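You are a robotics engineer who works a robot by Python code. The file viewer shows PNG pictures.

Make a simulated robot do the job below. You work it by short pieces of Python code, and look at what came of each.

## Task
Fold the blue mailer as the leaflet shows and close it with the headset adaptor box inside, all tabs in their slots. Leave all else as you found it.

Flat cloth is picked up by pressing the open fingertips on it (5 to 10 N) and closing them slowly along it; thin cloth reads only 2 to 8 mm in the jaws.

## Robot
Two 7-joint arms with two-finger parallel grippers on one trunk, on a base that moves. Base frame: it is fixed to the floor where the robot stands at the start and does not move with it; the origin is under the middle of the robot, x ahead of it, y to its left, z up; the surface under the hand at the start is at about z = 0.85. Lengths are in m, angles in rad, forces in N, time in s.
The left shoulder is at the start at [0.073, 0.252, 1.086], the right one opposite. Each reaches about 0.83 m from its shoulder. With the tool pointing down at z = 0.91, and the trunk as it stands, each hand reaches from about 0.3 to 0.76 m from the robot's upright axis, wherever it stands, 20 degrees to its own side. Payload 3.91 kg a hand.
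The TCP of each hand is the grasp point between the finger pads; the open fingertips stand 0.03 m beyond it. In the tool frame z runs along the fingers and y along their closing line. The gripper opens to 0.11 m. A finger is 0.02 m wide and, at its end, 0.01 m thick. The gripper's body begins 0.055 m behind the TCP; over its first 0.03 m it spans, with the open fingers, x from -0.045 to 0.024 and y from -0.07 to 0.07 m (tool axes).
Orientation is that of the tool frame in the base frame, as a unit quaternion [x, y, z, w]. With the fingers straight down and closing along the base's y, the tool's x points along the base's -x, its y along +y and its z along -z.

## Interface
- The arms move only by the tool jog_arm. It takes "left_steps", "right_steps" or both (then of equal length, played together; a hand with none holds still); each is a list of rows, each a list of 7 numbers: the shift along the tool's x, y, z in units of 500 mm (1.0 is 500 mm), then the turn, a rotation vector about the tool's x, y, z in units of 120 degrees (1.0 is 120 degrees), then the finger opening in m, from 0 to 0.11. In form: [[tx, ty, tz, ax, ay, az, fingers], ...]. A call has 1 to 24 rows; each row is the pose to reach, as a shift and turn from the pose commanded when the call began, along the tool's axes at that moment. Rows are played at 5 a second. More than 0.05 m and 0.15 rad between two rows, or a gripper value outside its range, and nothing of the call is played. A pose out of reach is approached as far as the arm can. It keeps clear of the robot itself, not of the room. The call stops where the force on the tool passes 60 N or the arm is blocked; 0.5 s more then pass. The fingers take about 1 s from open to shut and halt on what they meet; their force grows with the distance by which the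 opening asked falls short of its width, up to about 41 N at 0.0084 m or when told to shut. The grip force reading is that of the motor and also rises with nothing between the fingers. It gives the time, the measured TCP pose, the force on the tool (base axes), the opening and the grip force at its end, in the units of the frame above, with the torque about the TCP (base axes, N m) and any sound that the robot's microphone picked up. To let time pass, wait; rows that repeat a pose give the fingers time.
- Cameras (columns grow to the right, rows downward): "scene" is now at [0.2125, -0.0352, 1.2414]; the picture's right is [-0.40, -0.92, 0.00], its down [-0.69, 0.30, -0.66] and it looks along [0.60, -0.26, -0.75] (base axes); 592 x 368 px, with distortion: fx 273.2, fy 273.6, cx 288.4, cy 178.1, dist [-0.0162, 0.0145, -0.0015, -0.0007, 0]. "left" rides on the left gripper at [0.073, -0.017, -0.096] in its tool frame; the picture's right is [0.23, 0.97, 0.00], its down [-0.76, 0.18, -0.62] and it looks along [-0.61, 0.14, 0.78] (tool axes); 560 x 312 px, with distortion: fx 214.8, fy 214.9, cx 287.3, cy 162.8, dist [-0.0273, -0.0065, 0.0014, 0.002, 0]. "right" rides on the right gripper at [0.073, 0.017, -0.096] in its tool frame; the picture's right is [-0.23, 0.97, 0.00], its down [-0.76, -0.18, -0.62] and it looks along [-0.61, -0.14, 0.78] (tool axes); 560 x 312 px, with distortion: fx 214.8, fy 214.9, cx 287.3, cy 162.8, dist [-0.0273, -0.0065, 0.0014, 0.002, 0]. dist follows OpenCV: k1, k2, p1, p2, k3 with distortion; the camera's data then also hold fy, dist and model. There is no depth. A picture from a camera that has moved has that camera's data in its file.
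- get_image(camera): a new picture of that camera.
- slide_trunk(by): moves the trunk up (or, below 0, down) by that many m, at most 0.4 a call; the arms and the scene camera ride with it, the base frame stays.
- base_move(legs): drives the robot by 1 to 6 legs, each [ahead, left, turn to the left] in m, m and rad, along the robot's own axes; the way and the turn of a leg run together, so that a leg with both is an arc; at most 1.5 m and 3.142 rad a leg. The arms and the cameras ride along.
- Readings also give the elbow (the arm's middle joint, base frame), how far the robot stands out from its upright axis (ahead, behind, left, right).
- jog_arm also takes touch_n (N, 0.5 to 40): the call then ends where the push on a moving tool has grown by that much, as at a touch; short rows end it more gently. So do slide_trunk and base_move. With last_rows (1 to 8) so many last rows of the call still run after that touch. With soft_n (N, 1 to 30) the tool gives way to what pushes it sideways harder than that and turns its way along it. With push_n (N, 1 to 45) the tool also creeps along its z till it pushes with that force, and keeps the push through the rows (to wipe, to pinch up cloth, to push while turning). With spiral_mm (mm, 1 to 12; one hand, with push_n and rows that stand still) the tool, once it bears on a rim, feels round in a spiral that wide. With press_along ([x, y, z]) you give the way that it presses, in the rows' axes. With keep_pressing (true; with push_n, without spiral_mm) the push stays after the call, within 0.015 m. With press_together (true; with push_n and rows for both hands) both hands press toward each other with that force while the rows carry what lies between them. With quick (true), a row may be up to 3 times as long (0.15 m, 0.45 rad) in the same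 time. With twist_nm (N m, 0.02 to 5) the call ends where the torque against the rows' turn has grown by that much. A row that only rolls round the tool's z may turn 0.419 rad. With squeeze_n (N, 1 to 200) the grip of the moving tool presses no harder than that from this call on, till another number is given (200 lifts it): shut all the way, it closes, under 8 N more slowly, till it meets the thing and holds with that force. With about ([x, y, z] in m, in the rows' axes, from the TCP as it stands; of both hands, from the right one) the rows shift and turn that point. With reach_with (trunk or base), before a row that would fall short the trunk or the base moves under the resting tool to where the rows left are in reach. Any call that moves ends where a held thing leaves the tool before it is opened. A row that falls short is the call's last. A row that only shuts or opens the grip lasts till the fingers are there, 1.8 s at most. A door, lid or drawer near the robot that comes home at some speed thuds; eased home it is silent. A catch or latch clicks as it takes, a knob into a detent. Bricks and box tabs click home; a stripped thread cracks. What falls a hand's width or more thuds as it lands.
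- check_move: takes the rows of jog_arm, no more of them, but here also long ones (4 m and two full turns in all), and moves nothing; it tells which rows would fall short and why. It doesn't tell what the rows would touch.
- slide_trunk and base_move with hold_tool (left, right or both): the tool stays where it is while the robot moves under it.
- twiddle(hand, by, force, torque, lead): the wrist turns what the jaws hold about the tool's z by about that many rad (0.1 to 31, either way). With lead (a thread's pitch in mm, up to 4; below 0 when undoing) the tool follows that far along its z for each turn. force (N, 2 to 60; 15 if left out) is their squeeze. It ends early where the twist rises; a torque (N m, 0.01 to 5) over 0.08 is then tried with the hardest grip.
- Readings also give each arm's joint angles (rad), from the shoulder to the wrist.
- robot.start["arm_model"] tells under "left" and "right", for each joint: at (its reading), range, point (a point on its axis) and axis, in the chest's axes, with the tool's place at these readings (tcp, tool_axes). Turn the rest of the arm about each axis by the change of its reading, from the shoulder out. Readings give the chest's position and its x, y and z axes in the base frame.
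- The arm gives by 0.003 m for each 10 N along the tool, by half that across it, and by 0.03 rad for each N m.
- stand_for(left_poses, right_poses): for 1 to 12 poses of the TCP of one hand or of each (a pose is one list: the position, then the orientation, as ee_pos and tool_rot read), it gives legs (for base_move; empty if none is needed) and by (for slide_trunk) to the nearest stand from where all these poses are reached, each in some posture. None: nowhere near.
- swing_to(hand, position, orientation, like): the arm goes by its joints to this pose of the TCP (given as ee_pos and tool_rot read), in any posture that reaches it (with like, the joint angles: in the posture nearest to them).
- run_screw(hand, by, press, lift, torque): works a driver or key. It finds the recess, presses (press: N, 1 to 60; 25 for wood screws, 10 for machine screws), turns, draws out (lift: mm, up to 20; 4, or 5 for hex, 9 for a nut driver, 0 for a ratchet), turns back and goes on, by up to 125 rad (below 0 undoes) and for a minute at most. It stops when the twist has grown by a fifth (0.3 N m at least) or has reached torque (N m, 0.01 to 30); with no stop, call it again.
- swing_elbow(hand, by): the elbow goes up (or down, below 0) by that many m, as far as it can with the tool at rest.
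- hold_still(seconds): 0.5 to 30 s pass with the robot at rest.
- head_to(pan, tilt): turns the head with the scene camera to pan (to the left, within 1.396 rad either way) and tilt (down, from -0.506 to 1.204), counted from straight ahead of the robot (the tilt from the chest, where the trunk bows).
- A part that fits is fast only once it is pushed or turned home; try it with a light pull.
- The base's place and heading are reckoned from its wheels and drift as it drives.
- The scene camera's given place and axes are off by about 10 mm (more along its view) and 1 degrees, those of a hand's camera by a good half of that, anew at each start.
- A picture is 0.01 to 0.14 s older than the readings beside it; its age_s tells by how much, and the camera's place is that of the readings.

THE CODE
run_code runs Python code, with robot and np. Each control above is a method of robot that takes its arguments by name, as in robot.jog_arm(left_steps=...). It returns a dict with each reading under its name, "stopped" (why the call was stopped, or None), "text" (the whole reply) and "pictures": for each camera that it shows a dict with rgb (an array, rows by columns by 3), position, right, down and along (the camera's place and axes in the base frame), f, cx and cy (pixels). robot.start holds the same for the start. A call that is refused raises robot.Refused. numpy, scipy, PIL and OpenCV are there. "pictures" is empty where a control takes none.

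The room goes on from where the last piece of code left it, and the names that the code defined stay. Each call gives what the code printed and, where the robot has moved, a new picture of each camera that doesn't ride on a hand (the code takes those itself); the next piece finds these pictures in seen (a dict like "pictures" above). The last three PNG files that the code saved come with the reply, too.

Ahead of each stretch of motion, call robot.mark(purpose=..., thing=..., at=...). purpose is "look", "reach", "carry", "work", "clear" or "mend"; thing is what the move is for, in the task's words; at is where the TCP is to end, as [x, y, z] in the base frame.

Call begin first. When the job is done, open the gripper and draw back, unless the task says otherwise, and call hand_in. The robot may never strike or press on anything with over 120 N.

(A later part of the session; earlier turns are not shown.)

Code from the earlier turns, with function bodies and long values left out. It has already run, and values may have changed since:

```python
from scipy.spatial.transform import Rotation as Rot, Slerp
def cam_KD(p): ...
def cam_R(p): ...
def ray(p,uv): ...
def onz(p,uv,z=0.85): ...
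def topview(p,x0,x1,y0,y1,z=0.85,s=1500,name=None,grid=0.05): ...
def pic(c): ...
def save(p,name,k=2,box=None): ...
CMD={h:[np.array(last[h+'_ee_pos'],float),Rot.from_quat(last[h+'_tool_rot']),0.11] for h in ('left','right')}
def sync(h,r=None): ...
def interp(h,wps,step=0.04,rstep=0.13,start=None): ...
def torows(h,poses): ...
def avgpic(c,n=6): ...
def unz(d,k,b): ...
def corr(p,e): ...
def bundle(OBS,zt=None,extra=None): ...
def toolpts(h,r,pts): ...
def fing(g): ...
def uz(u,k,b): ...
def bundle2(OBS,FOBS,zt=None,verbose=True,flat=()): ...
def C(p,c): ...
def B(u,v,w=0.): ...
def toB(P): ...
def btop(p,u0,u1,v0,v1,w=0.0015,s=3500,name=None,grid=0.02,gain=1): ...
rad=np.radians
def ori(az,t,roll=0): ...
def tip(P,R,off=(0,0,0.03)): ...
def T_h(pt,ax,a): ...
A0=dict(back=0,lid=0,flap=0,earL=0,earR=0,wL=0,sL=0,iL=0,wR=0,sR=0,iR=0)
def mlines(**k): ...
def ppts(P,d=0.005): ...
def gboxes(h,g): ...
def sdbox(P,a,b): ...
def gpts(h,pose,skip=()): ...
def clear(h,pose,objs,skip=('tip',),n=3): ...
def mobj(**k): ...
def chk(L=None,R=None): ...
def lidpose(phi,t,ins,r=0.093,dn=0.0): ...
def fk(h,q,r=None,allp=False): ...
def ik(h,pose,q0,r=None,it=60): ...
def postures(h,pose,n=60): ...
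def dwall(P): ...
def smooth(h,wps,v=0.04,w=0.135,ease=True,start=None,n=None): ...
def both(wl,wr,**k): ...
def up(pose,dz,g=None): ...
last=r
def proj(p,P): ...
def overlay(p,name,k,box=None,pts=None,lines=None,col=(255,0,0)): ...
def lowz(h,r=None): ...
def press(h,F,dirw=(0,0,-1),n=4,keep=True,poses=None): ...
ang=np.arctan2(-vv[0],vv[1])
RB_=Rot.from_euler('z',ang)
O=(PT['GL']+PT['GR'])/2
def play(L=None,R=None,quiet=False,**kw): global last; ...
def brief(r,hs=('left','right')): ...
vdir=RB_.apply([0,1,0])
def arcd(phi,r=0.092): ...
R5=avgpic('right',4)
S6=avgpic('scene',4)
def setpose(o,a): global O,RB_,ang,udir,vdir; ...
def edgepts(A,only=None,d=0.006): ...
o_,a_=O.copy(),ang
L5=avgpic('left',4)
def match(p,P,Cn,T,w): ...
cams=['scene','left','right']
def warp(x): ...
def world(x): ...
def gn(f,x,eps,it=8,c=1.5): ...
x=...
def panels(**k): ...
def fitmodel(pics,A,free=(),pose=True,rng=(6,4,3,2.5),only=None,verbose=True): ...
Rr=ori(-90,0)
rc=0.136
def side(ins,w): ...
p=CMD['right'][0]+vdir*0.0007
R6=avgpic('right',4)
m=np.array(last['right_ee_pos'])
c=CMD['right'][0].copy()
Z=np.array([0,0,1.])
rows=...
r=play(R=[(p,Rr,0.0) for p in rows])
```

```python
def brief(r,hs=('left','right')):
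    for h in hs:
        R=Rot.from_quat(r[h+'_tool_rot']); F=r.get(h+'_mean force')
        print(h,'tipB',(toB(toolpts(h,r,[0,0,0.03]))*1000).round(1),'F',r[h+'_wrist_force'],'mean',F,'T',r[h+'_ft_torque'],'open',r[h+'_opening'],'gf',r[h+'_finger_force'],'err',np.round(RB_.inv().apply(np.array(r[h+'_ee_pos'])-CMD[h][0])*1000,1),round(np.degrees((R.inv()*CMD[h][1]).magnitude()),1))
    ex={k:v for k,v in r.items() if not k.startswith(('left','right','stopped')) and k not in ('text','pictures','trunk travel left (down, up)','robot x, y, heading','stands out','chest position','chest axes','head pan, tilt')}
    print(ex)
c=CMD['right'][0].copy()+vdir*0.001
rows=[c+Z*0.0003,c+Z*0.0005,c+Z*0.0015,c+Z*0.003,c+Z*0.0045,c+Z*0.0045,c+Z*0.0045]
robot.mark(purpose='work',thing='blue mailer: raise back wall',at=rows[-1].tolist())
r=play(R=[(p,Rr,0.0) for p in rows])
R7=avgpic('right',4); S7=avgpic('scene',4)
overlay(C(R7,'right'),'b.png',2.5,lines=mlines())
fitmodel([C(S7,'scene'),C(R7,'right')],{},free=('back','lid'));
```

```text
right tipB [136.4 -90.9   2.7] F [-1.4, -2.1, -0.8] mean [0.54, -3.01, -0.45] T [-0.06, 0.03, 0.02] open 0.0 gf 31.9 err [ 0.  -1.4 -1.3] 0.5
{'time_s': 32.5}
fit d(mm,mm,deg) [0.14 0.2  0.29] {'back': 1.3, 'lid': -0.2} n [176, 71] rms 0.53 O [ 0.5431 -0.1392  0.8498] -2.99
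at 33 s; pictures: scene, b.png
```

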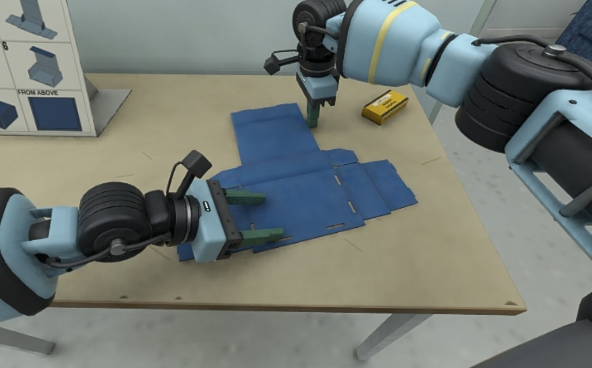

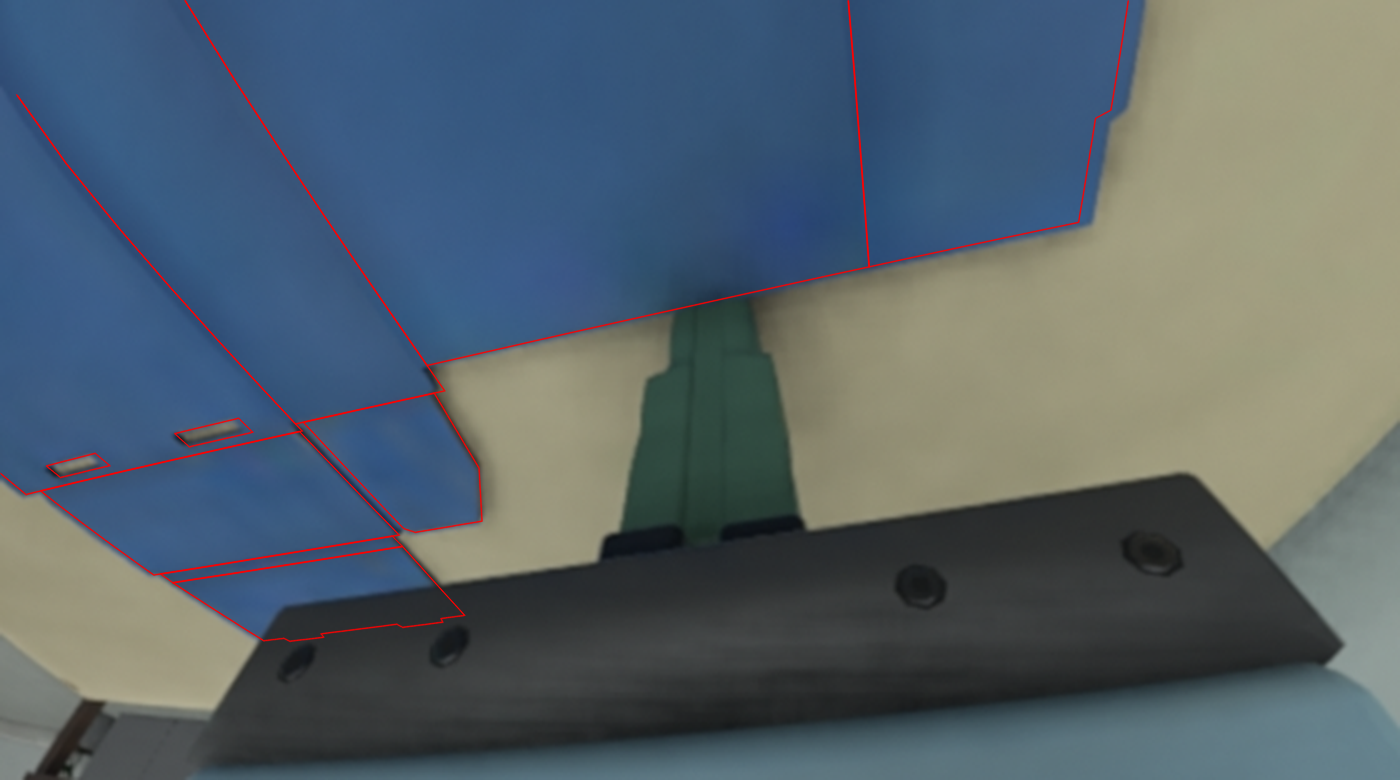

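```python
c0=CMD['right'][0].copy(); ph0=1.7
def arcrow(f,ins): return (c0+arcd(f,0.137)-arcd(ph0,0.137)+vdir*ins,Rr,0.0)
rows=[arcrow(3.5,0.0003),arcrow(6.5,0.0006),arcrow(9.5,0.0008),arcrow(12,0.001),arcrow(12,0.001)]
r=play(R=rows)
R7=avgpic('right',2); S7=avgpic('scene',2)
A=fitmodel([C(S7,'scene'),C(R7,'right')],dict(back=11),free=('back','lid'),rng=(10,6,4,3));
overlay(C(R7,'right'),'b.png',2.5,lines=mlines(**A))
```

```text
right tipB [132.3 -89.   26.9] F [-0.1, -0.3, 0.0] mean None T [-0.01, 0.02, 0.0] open 0.0 gf 31.7 err [-0.5  0.2 -1.5] 0.3
{'time_s': 33.7}
fit d(mm,mm,deg) [0.63 1.92 0.61] {'back': 0.3, 'lid': 18.6} n [156, 54] rms 1.14 O [ 0.5437 -0.1373  0.8498] -2.39
at 34 s; pictures: scene, b.png
```

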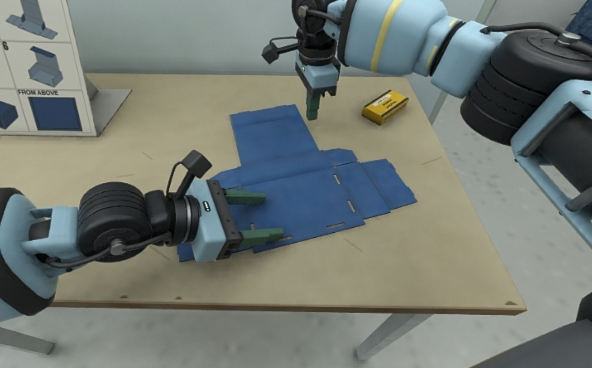

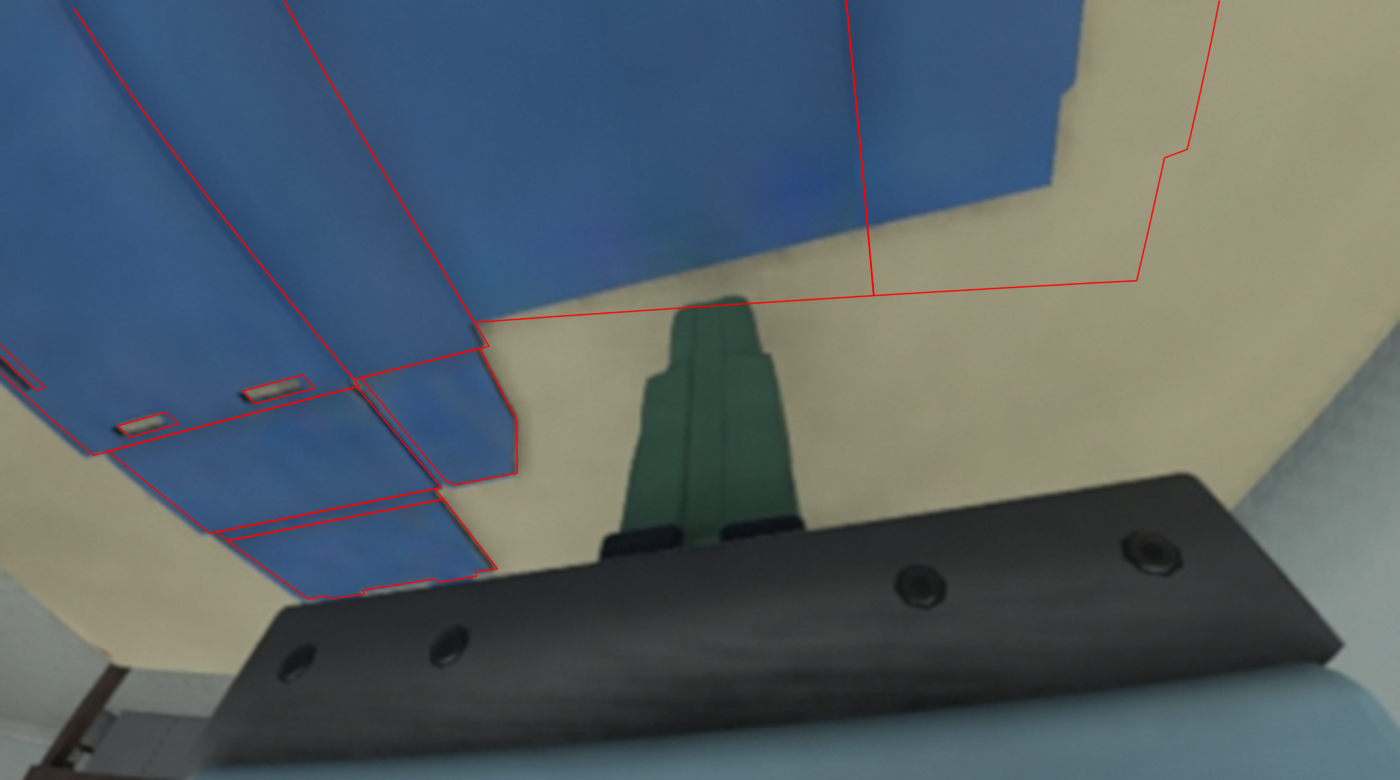

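```python
L7=avgpic('left',2)
A=fitmodel([C(S7,'scene'),C(R7,'right'),C(L7,'left')],{},free=('back',),rng=(8,5,3,2.5));
brief(last)
def farpad(u,w,v=-0.015,t=2,g=0.11):
    R=RB_*Rot.from_euler('y',rad(t))*RB_.inv()*ori(-90,0)
    return (tip(B(u,v,w),R,(0,g/2,0.03)),R,g)
for v in (-0.015,-0.045,-0.07):
    p=farpad(0.2315,0.0,v); print(p[0].round(3),p[1].apply([0,1,0]).round(3),ik('right',p,last['right_joint angles'])); chk(R=[up(p,0.01),p])
p=farpad(0.2315,0.0)
print(robot.stand_for(right_poses=[[*p[0],*p[1].as_quat()]],left_poses=[[*last['left_ee_pos'],*last['left_tool_rot']]])['text'])
```

```text
fit d(mm,mm,deg) [ 0.89 -0.25 -0.2 ] {'back': 0.1} n [178, 81, 45] rms 0.84 O [ 0.5446 -0.1376  0.8498] -2.59
left tipB [-82.8  51.4  10.4] F [-0.1, 0.1, 27.7] mean None T [-0.61, 0.18, 0.01] open 0.0649 gf 0.1 err [-0.   0.5 -0.1] 0.2
right tipB [130.2 -91.7  26.9] F [-0.1, -0.3, 0.0] mean None T [-0.01, 0.02, 0.0] open 0.0 gf 31.7 err [-0.5  0.2 -1.5] 0.3
{'time_s': 33.7}
[ 0.721 -0.161  0.882] [ 0.998 -0.045 -0.035] (array([ 2.07117838,  0.02192046, -1.4960921 ,  0.33491   , -1.64476406,
        1.58698923, -1.21357136]), np.float64(0.020220713317529226))
right hand would fall short: row 1, 2 (row 1: the arm is stretched; short by 0.025 m and 0.017 rad; no clear posture reaches the last pose from here; it does with the base 0.1 m ahead and 0.0 to the left; it does with the tool turned by [0.349, -0.384, -0.017] rad about the base axes; with reach_with the robot looks for a place from which the rows are in reach)
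[ 0.72  -0.191  0.882] [ 0.998 -0.045 -0.035] (array([ 2.07120084,  0.06676768, -1.49562062,  0.33491   , -1.64404539,
        1.58905022, -1.25842396]), np.float64(0.01572887685362365))
right hand would fall short: row 1, 2 (row 1: the arm is stretched; short by 0.016 m and 0.0 rad; the last pose is in reach with the trunk moved by -0.15 m; with reach_with the robot looks for a place from which the rows are in reach)
[ 0.719 -0.216  0.882] [ 0.998 -0.045 -0.035] (array([ 2.07116219,  0.10458046, -1.49520853,  0.33491   , -1.64372866,
        1.59034998, -1.29624871]), np.float64(0.012941710106078155))
right hand would fall short: row 1, 2 (row 1: the arm is stretched; short by 0.011 m and 0.0 rad; the last pose is in reach with the trunk moved by -0.1 m; with reach_with the robot looks for a place from which the rows are in reach)
legs: [[0.15, 0.0, 0.0]]
by: 0.0
at 34 s; pictures: scene
```

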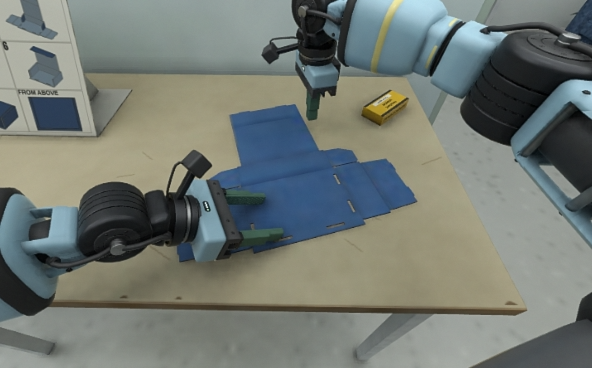

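```python
sync('left'); d=np.array([-0.048,-0.025,0])
c=CMD['left']; rows=[(c[0]+d*t,c[1],0.065) for t in (0,0,0.1,0.3,0.5,0.7,0.9,1,1)]
robot.mark(purpose='mend',thing='blue mailer: slide it into reach',at=rows[-1][0].tolist())
r=press('left',9,poses=rows)
setpose(O+d,ang)
S8=avgpic('scene',3); L8=avgpic('left',3); R8=avgpic('right',3)
A=fitmodel([C(S8,'scene')],{},rng=(10,6,4,3))
A=fitmodel([C(S8,'scene'),C(L8,'left'),C(R8,'right')],{},rng=(5,3,2.5)); brief(last)
overlay(C(S8,'scene'),'a.png',4,(100,60,480,330),lines=mlines())
p=farpad(0.2315,0.0,-0.015); print(ik('right',p,last['right_joint angles'])); chk(R=[up(p,0.01),p])
```

```text
left tipB [-127.6   26.1   10.6] F [3.5, 1.1, 9.5] mean None T [-0.11, -0.27, 0.02] open 0.0645 gf 0.2 err [1.9 1.4 0.9] 1.5
{'time_s': 35.7}
fit d(mm,mm,deg) [13.91 21.66  3.39] {} n [164] rms 0.35 O [ 0.5105 -0.1409  0.8498] 0.8
fit d(mm,mm,deg) [-0.45  0.62  0.1 ] {} n [168, 34, 80] rms 0.68 O [ 0.51   -0.1403  0.8498] 0.9
left tipB [-91.2  36.   10.6] F [3.5, 1.1, 9.5] mean None T [-0.11, -0.27, 0.02] open 0.0645 gf 0.2 err [0. 0. 0.] 0.0
right tipB [159.9 -97.7  27. ] F [-0.2, 0.1, 0.2] mean None T [-0.01, -0.01, -0.01] open 0.0 gf 31.7 err [ 0.4 -0.2 -1.4] 0.3
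{'time_s': 35.7}
(array([ 2.06340192,  0.12482648, -1.49639855,  0.59265539, -1.63687124,
        1.6046121 , -1.12014432]), np.float64(6.834241440646414e-05))
every row is in reach
at 36 s; pictures: scene, a.png
```

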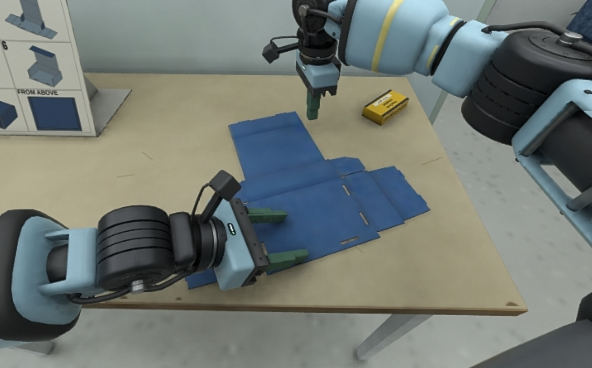

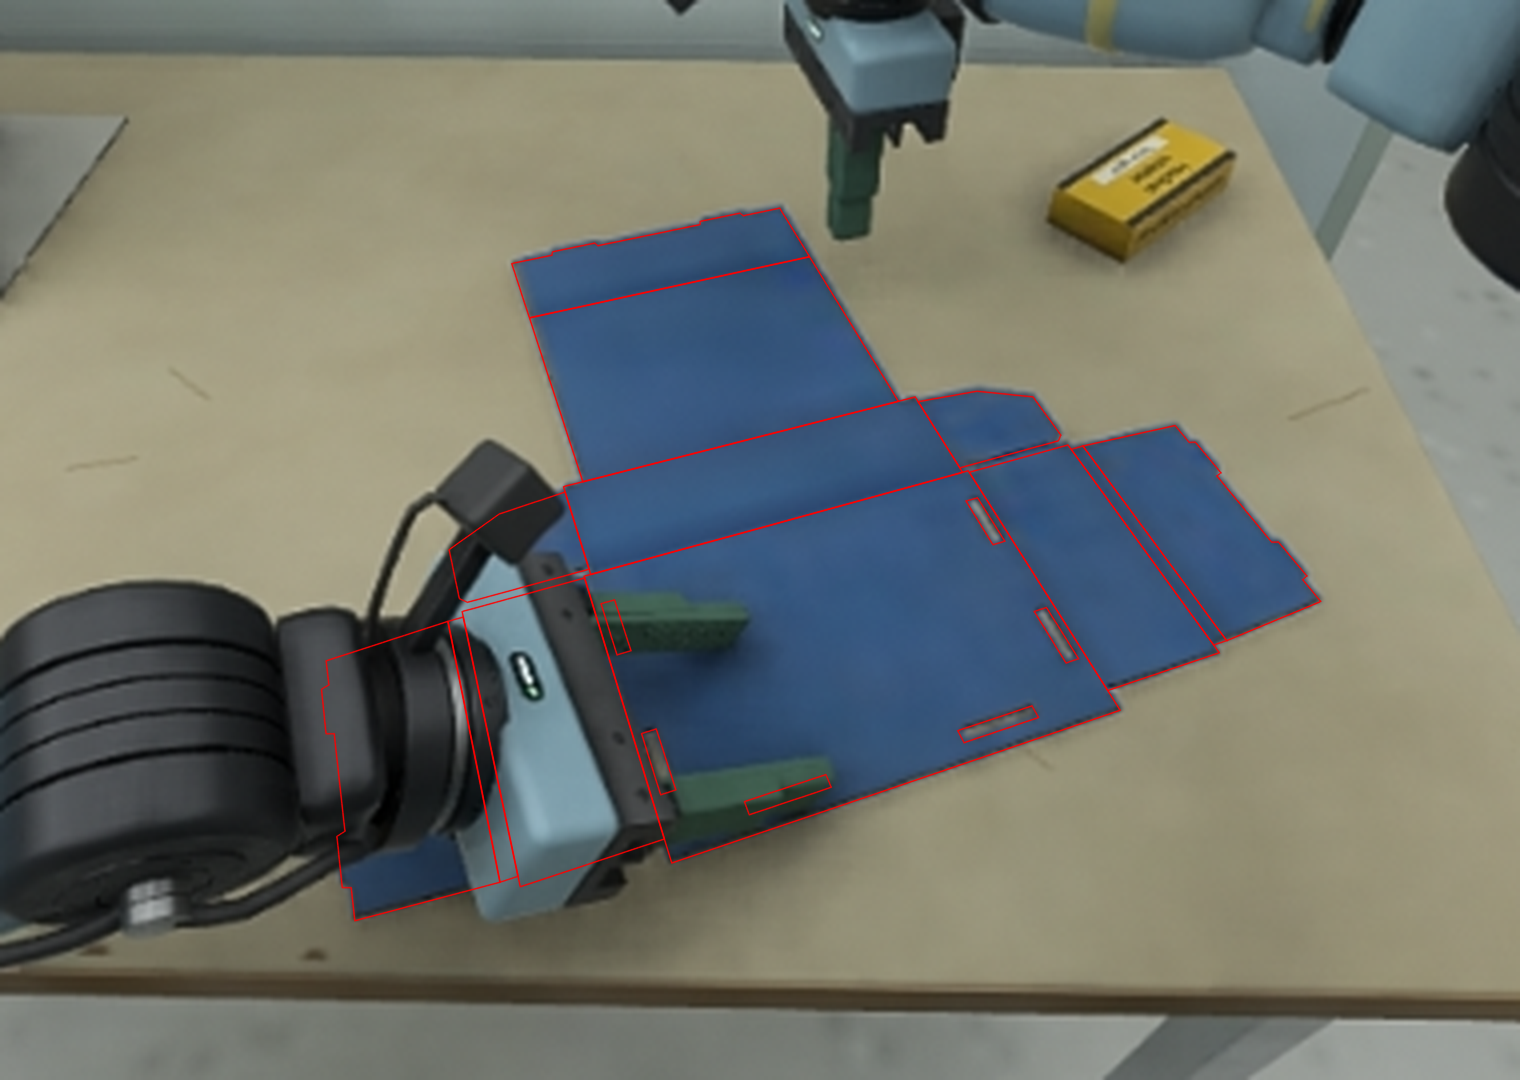

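```python
robot.mark(purpose='work',thing='blue mailer: hold floor panel down',at=list(last['left_ee_pos']))
r=press('left',22,n=3)
P1=farpad(0.2315,0.006); P0=farpad(0.2315,-0.003)
robot.mark(purpose='reach',thing='blue mailer: far edge of the lid',at=P0[0].tolist())
r=play(R=smooth('right',[farpad(0.2315,0.016),P1],v=0.025))
r=play(R=interp('right',[P0],step=0.002),touch_n=2.5)
print(lowz('right').round(4), r['right_joint angles'])
R9=avgpic('right',3); S9=avgpic('scene',3)
A=fitmodel([C(S9,'scene'),C(R9,'right')],{},rng=(5,3,2.5)); brief(last)
overlay(C(R9,'right'),'b.png',2.5,lines=mlines()+[toolpts('right',last,l) for l in fing(last['right_opening'])])
```

```text
left tipB [-90.9  37.2  10.9] F [3.6, 4.1, 22.9] mean [3.42, 1.92, 17.6] T [-0.39, -0.21, 0.03] open 0.0645 gf 0.0 err [0.2 1.4 0. ] 0.8
{'time_s': 36.5}
right tipB [177.9 -15.3   7.9] F [0.6, -0.6, -0.5] mean None T [-0.01, 0.01, 0.01] open 0.1098 gf 0.0 err [ 1.4 -0.2 -0. ] 0.1
{'time_s': 38.3}
STOPPED stopped in row 5 (right hand): the force on the tool changed by as much as was asked; the 
right tipB [176.4 -15.3   2.4] F [0.7, -0.8, 1.7] mean None T [-0.02, -0.08, -0.01] open 0.1098 gf 0.0 err [-0.1 -0.3 -0. ] 0.1
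{'time_s': 39.7}
[0.8503 0.8499 0.8541 0.8545 0.8503 0.8499 0.8542 0.8545] [2.063, 0.112, -1.496, 0.564, -1.639, 1.606, -1.136]
fit d(mm,mm,deg) [-0.33 -0.35 -0.1 ] {} n [161, 74] rms 0.55 O [ 0.5097 -0.1406  0.8498] 0.8
left tipB [-90.6  37.2  10.9] F [3.5, 0.4, 21.3] mean None T [-0.41, -0.25, 0.02] open 0.0645 gf 0.1 err [-0.1 -0.1 -0.1] 0.3
right tipB [176.8 -14.7   2.4] F [0.7, -0.8, 1.7] mean None T [-0.02, -0.08, -0.01] open 0.1098 gf 0.0 err [-0.1 -0.3 -0. ] 0.1
{'time_s': 39.7}
at 40 s; pictures: scene, b.png
```

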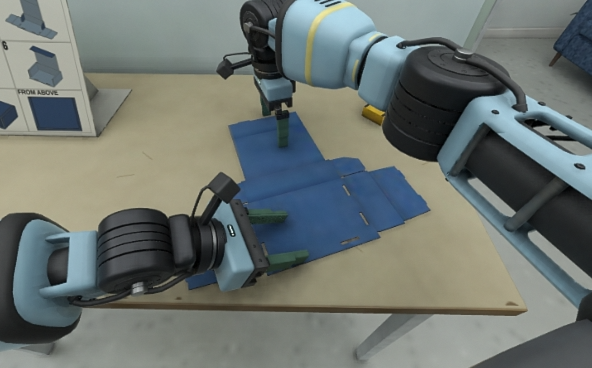

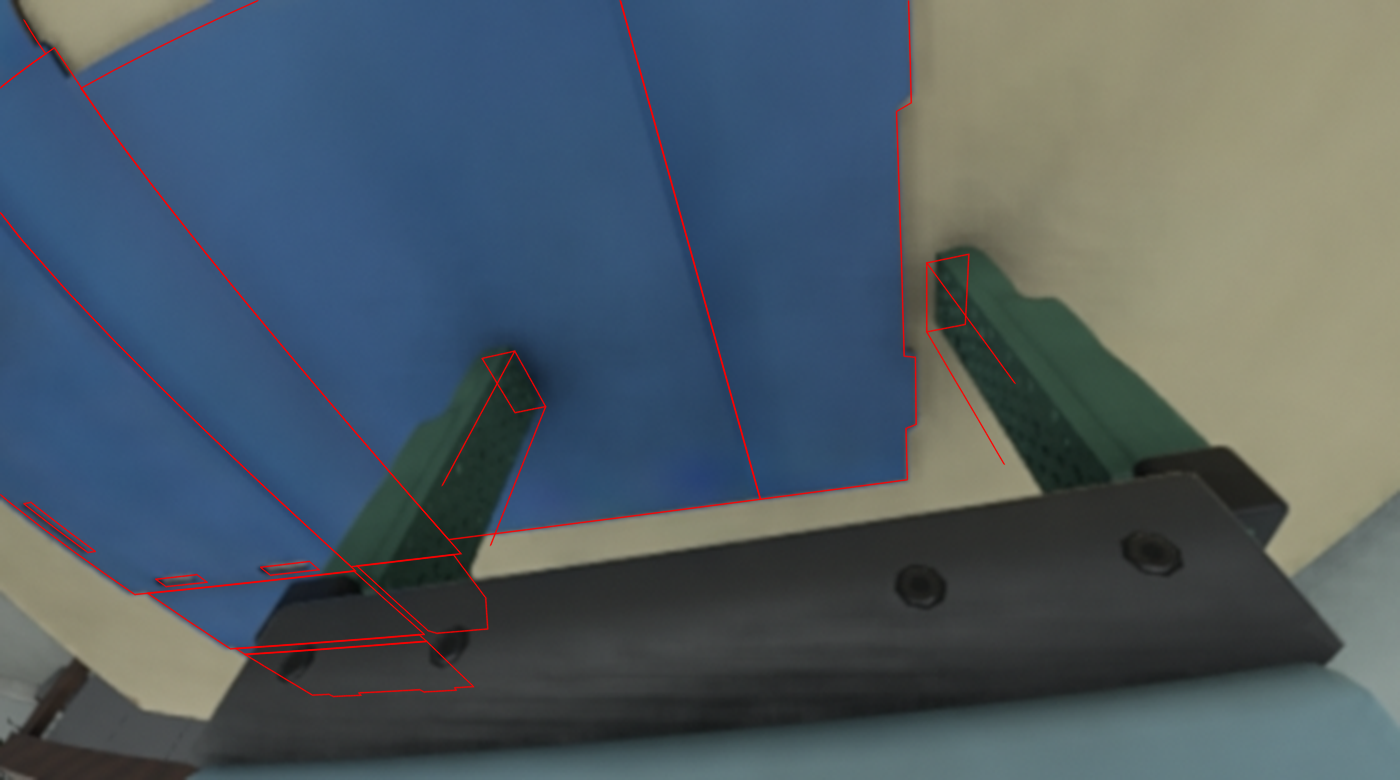

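```python
c=CMD['right']
robot.mark(purpose='work',thing='blue mailer: catch the far edge of the lid',at=c[0].tolist())
r=play(R=[(c[0],c[1],0.075)]*3,squeeze_n=6)
R9=avgpic('right',2)
overlay(C(R9,'right'),'b.png',2.5,lines=mlines())
```

```text
right tipB [179.9 -14.9   3. ] F [7.3, -0.9, 0.4] mean [5.57, -1.03, 0.12] T [-0.06, -0.24, -0.08] open 0.0853 gf 3.2 err [ 2.7 -0.5  0.6] 0.6
{'time_s': 45.3}
at 46 s; pictures: scene, b.png
```

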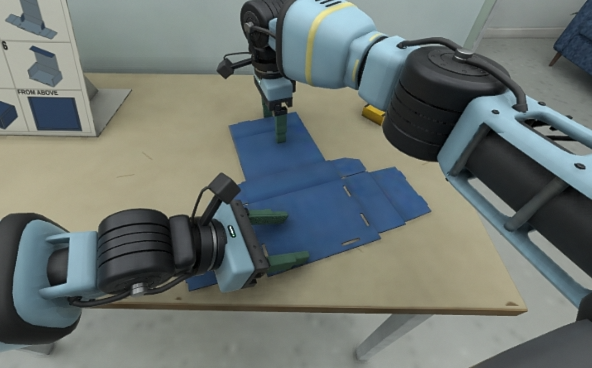

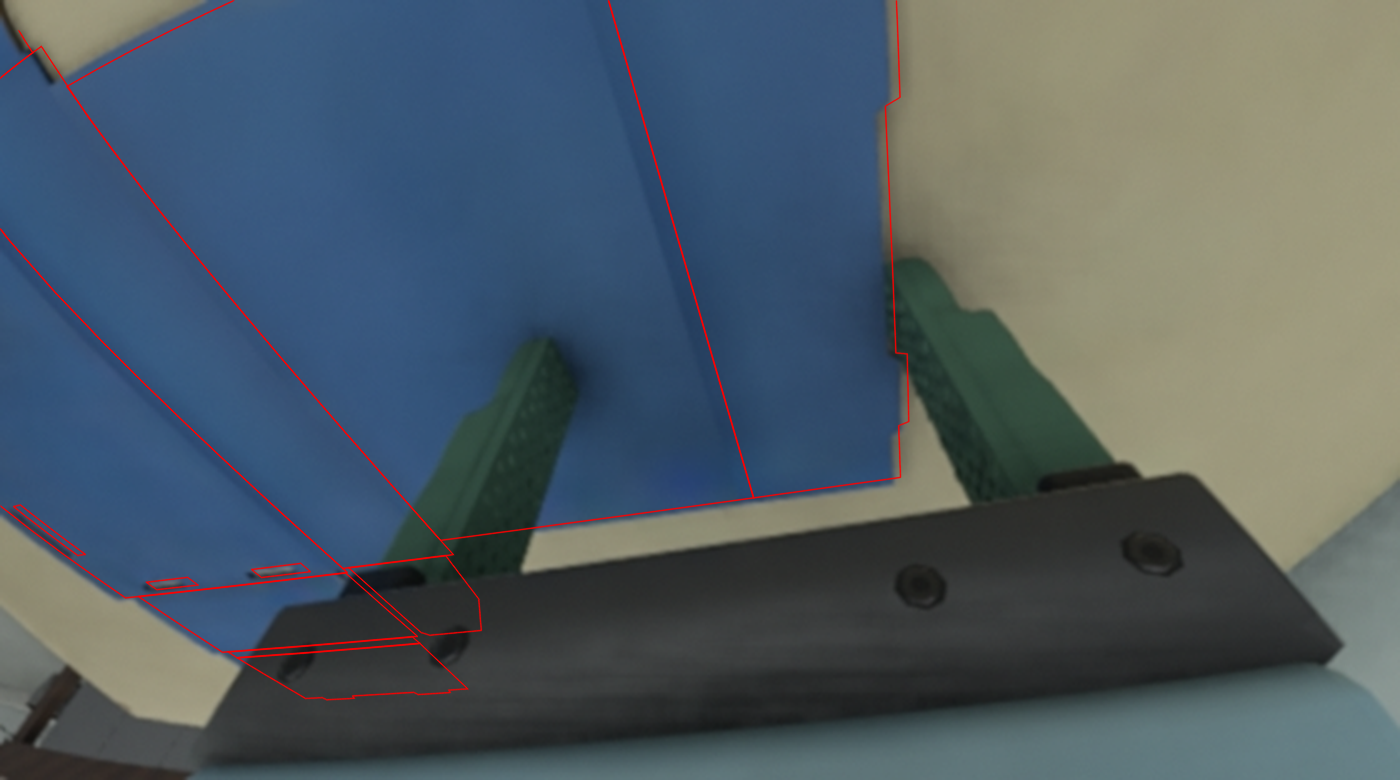

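```python
c0=CMD['right'][0].copy(); Rr=CMD['right'][1]
def fl(f,ex=0): return (c0+RB_.apply([-0.0495*(1-np.cos(rad(f)))-ex,0,0.0495*np.sin(rad(f))]),Rr,0.075)
rows=[fl(3),fl(8,0.0003),fl(16,0.0006),fl(25,0.001),fl(33,0.001),fl(38,0.001)]
robot.mark(purpose='work',thing='blue mailer: lift the lid by its edge',at=rows[-1][0].tolist())
r=play(R=rows); brief(r,('left',))
R9=avgpic('right',2); S9=avgpic('scene',2)
A=fitmodel([C(S9,'scene')],{},only=('base','wR','sR','iR','earR','iL','wL'),rng=(6,4,3))
overlay(C(R9,'right'),'b.png',2.5,lines=mlines(flap=40));overlay(C(S9,'scene'),'a.png',5,(180,60,460,300),lines=mlines(flap=40))
```

```text
right tipB [172.6 -16.4  34.9] F [16.1, -2.5, 1.8] mean None T [-0.06, -0.58, -0.09] open 0.0865 gf 8.0 err [ 6.4 -1.8  2. ] 1.5
{'time_s': 47.4}
left tipB [-96.7  36.   10.7] F [-5.4, 4.8, 22.3] mean None T [-0.34, -0.31, -0.24] open 0.0655 gf 2.3 err [-5.7 -1.3 -0.3] 0.8
{'time_s': 47.4}
fit d(mm,mm,deg) [-7.11 -1.2  -0.12] {} n [82] rms 0.39 O [ 0.5026 -0.1418  0.8498] 0.68
at 48 s; pictures: scene, b.png, a.png
```

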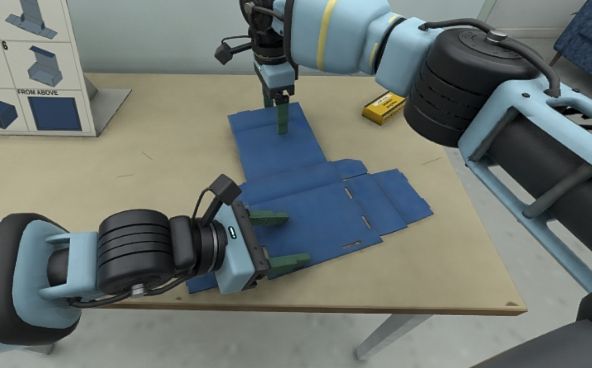

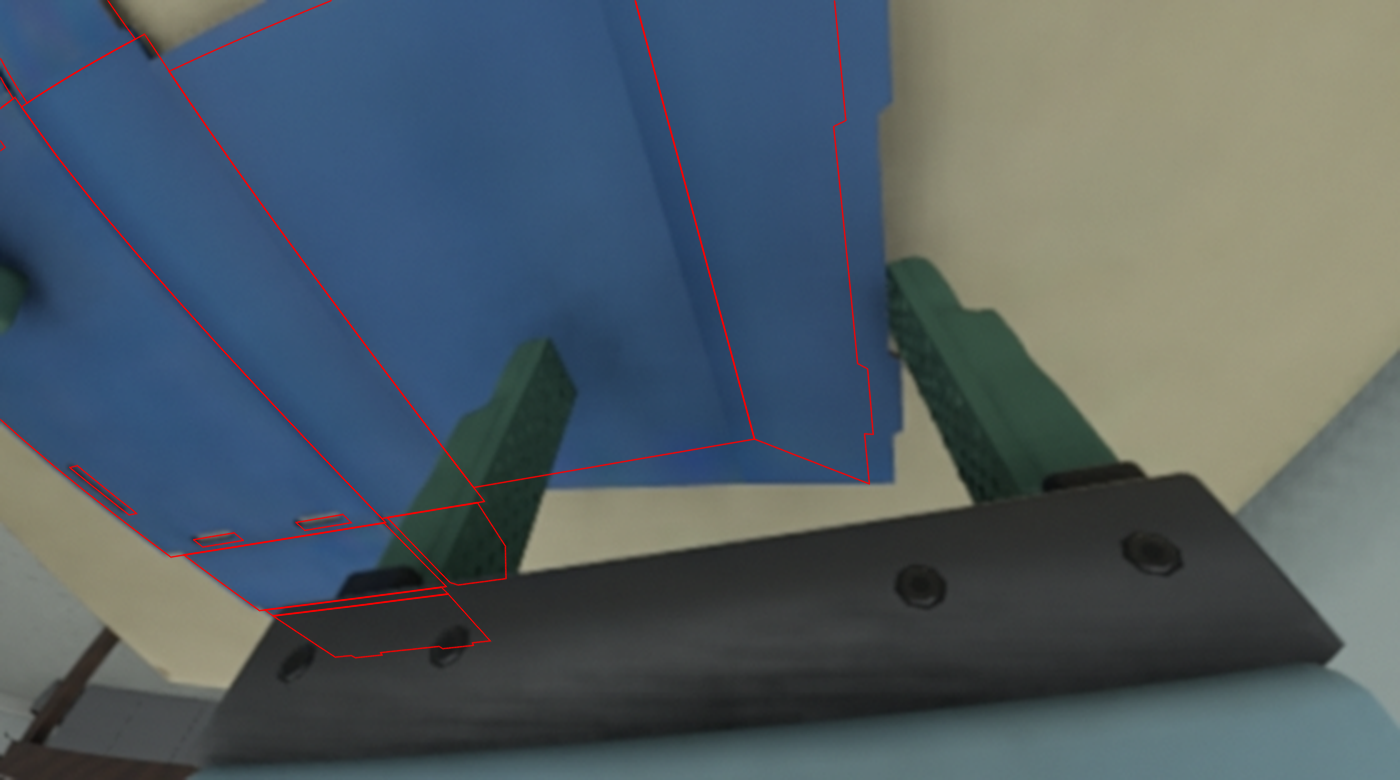

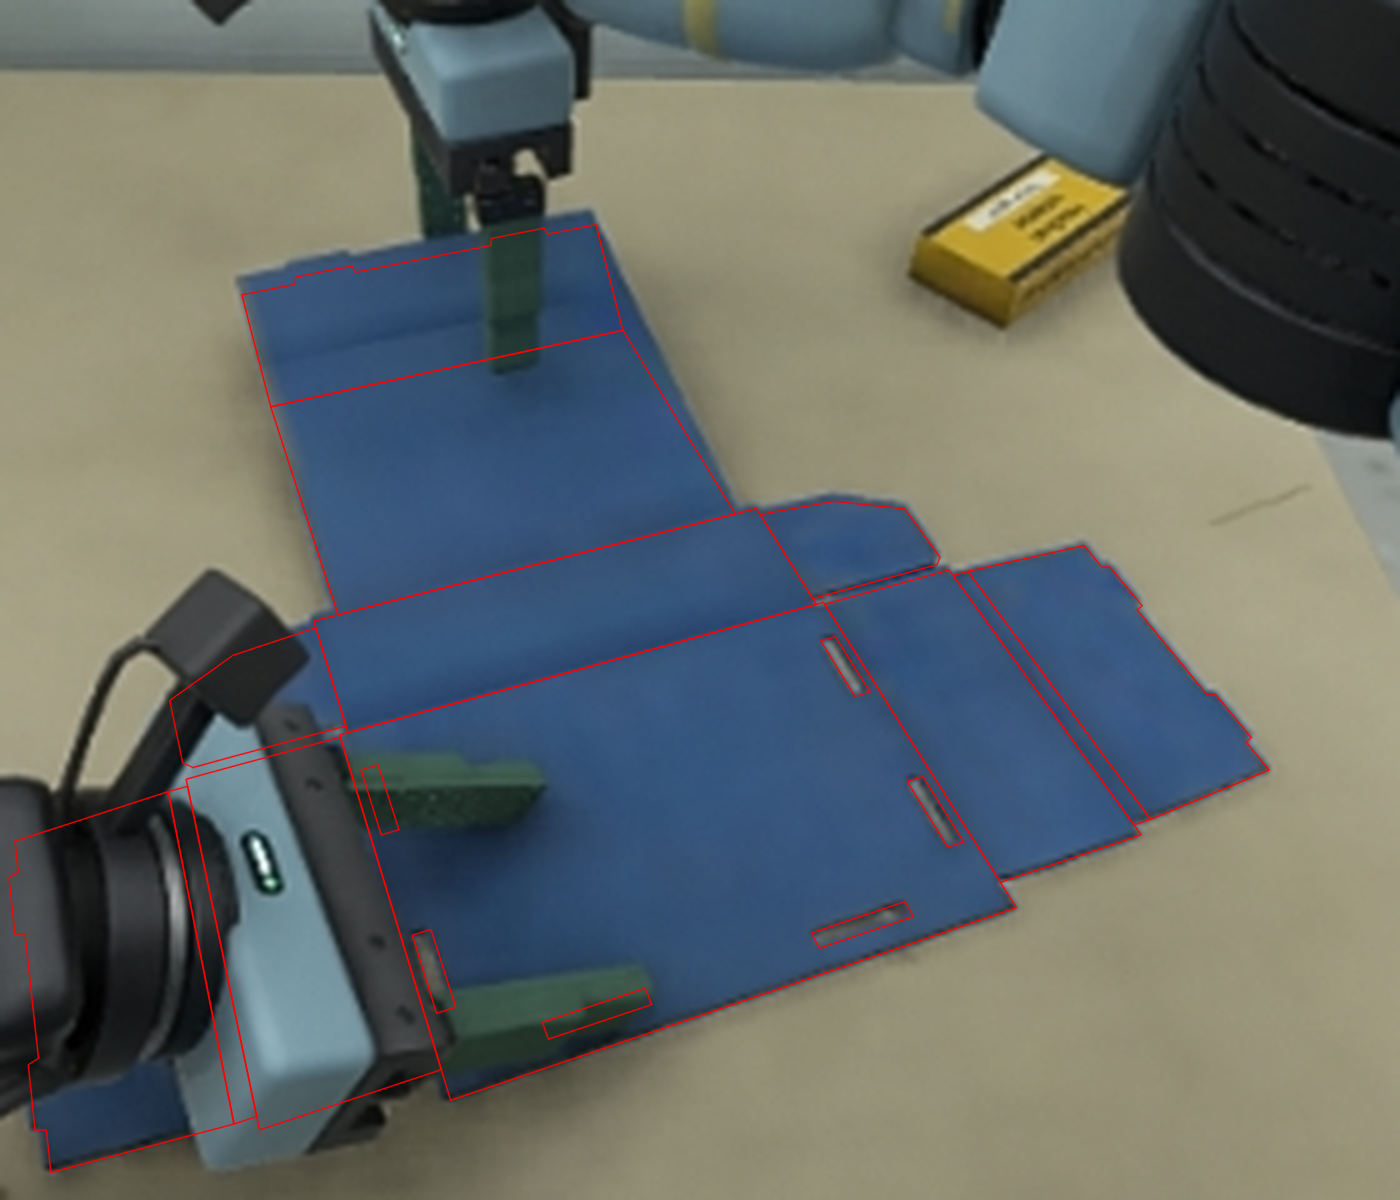

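```python
A=fitmodel([C(S9,'scene'),C(R9,'right')],dict(back=8),free=('back','lid','flap'),rng=(6,4,3))
def padpt(r=None): r=r or last; return toB(toolpts('right',r,[0,r['right_opening']/2,0.03]))
pp=padpt(); print(pp*1000); b0=np.degrees(np.arctan2(pp[2],pp[0]+0.001)); rr=np.hypot(pp[2],pp[0]+0.001); print(b0,rr)
c0=CMD['right'][0].copy()
def big(b,back_=0.003,dn=0): 
    b=rad(b); return (c0+RB_.apply([rr*(np.cos(b)-np.cos(rad(b0)))+back_,0,rr*(np.sin(b)-np.sin(rad(b0)))-dn]),Rr,0.075)
rows=[big(10,0.002),big(13.5,0.003),big(18,0.003),big(23,0.003),big(27.5,0.003),big(30,0.003)]
robot.mark(purpose='work',thing='blue mailer: raise back wall',at=rows[-1][0].tolist())
r=play(R=rows); brief(r,('left',)); print(padpt()*1000)
R9=avgpic('right',2); S9=avgpic('scene',2)
A=fitmodel([C(S9,'scene'),C(R9,'right')],dict(back=30),free=('back','lid','flap'),rng=(10,6,4,3))
overlay(C(R9,'right'),'b.png',2.5,lines=mlines(**A));overlay(C(S9,'scene'),'a.png',4,(160,20,460,310),lines=mlines(**A))
```

```text
fit d(mm,mm,deg) [-0.12  0.13 -0.12] {'back': 2.7, 'lid': 6.6, 'flap': 3.5} n [160, 72] rms 0.83 O [ 0.5025 -0.1417  0.8498] 0.56
[223.15919952 -14.7299066   34.47272846]
8.742840756384062 0.22679443498315474
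right tipB [147.4 -13.3 111.3] F [0.2, 0.7, 0.8] mean None T [-0.02, 0.01, -0.04] open 0.0756 gf 0.1 err [-0.7 -0.6 -0.5] 0.3
{'time_s': 50.3}
left tipB [-89.8  36.5  10.7] F [-3.8, 3.6, 21.3] mean None T [-0.33, -0.27, -0.22] open 0.0653 gf 2.2 err [-5.9 -1.4 -0.3] 0.7
{'time_s': 50.3}
[185.16766809 -13.1701436  110.1379923 ]
fit d(mm,mm,deg) [-0.63  1.32  0.29] {'back': 1.6, 'lid': 22.1, 'flap': 7.9} n [142, 55] rms 0.85 O [ 0.5018 -0.1404  0.8498] 0.85
at 50 s; pictures: scene, b.png, a.png
```

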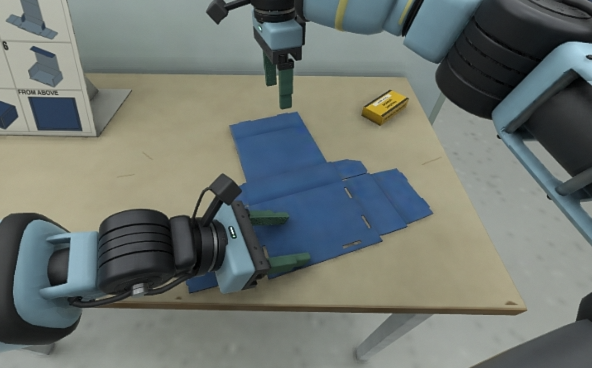

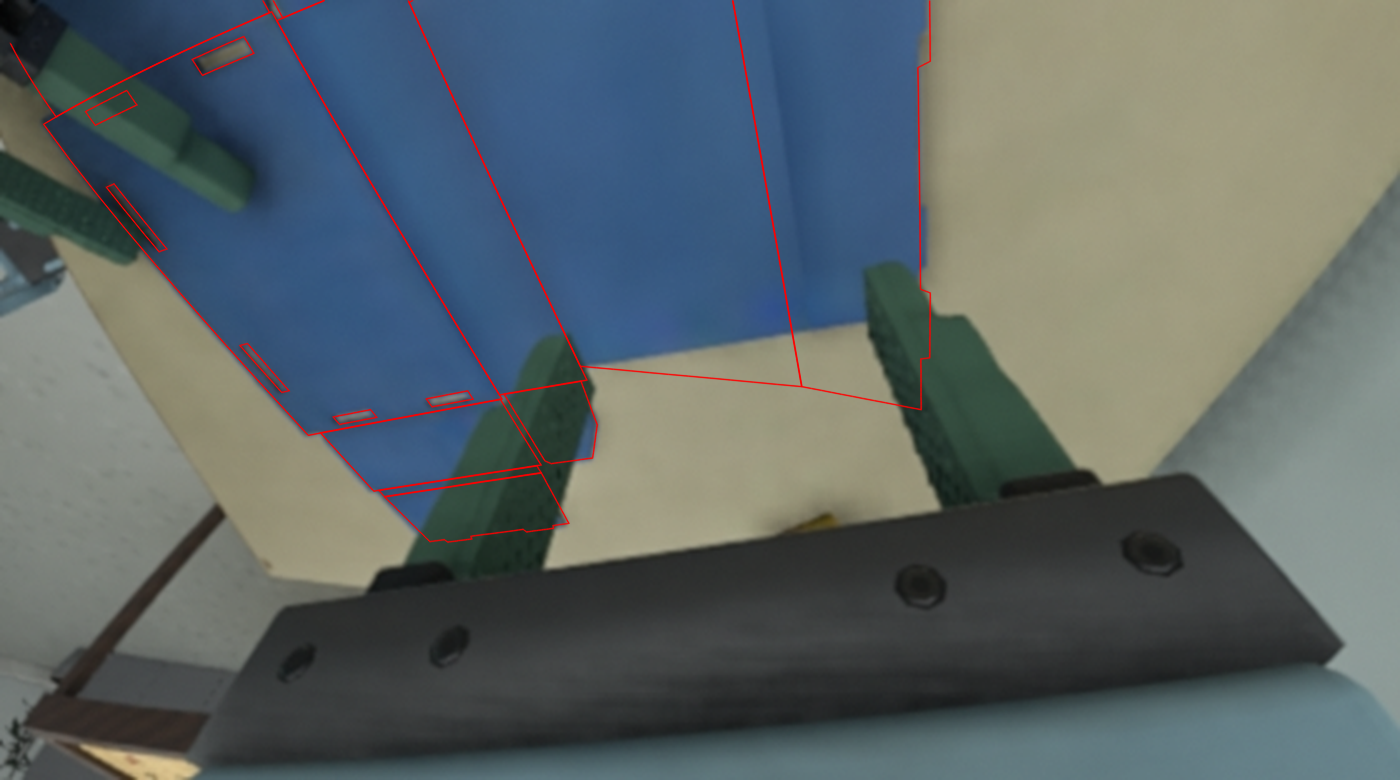

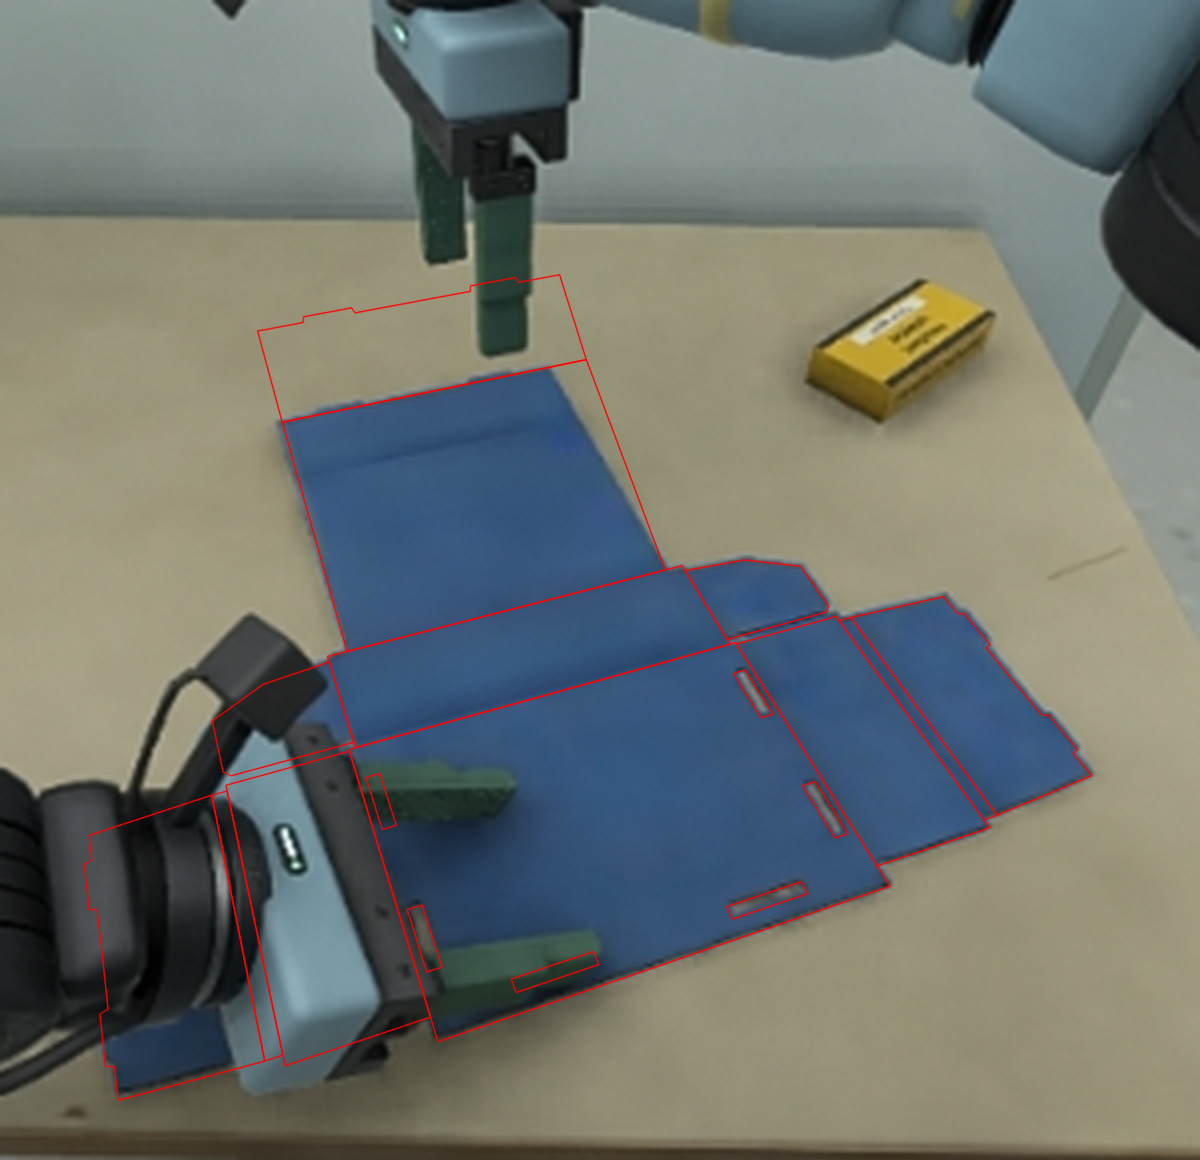

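```python
L9=avgpic('left',3); R9=avgpic('right',4); S9=avgpic('scene',4)
A=fitmodel([C(S9,'scene'),C(R9,'right'),C(L9,'left')],dict(),free=('back','lid','flap'),rng=(8,6,4,3))
P=panels(**A); print((toB(P['flap'])*1000).round(1)[:3])
overlay(C(R9,'right'),'b.png',2.5,lines=mlines(**A));overlay(C(L9,'left'),'a.png',2.5,lines=mlines(**A)); print(last['text'])
```

```text
fit d(mm,mm,deg) [ 0.69 -1.04 -0.25] {'back': 0.9, 'lid': 0.9, 'flap': -1.7} n [165, 88, 32] rms 0.72 O [ 0.5025 -0.1414  0.8498] 0.6
[[175.9 -81.2   5.8]
 [175.9  81.2   5.8]
 [225.4  81.2   5.9]]
time_s: 50.3
left_ee_pos: [0.4096, -0.0804, 0.8757]
left_tool_rot: [0.641, -0.585, 0.371, 0.329]
left_wrist_force: [-3.8, 3.6, 21.3]
left_still pressing with: 22
left_ft_torque: [-0.33, -0.27, -0.22]
left_opening: 0.0653
left_finger_force: 2.2
left_joint angles: [1.785, 0.51, -1.593, 2.061, -2.065, 0.515, 0.175]
left_elbow: [0.3645, 0.3867, 0.9913]
right_ee_pos: [0.6509, -0.1535, 0.9911]
right_tool_rot: [0.702, 0.712, -0.012, -0.01]
right_wrist_force: [0.2, 0.7, 0.8]
right_ft_torque: [-0.02, 0.01, -0.04]
right_opening: 0.0756
right_finger_force: 0.1
right_joint angles: [2.208, 0.269, -1.438, 0.911, -1.573, 1.784, -0.937]
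right_elbow: [0.3998, -0.3095, 1.1222]
right joints allow a turn about the tool's z of: [3.84, -1.92]
trunk travel left (down, up): [-0.35, 0.164]
robot x, y, heading: [-0.0011, 0.0026, -0.0]
stands out: [0.711, 0.307, 0.448, 0.383]
chest position: [0.054, -0.0004, 1.0952]
chest axes: [[0.8604, -0.0002, -0.5096], [0.0, 1.0, -0.0005], [0.5096, 0.0004, 0.8604]]
head pan, tilt: [-0.332, 0.88]
at 50 s; pictures: b.png, a.png
```

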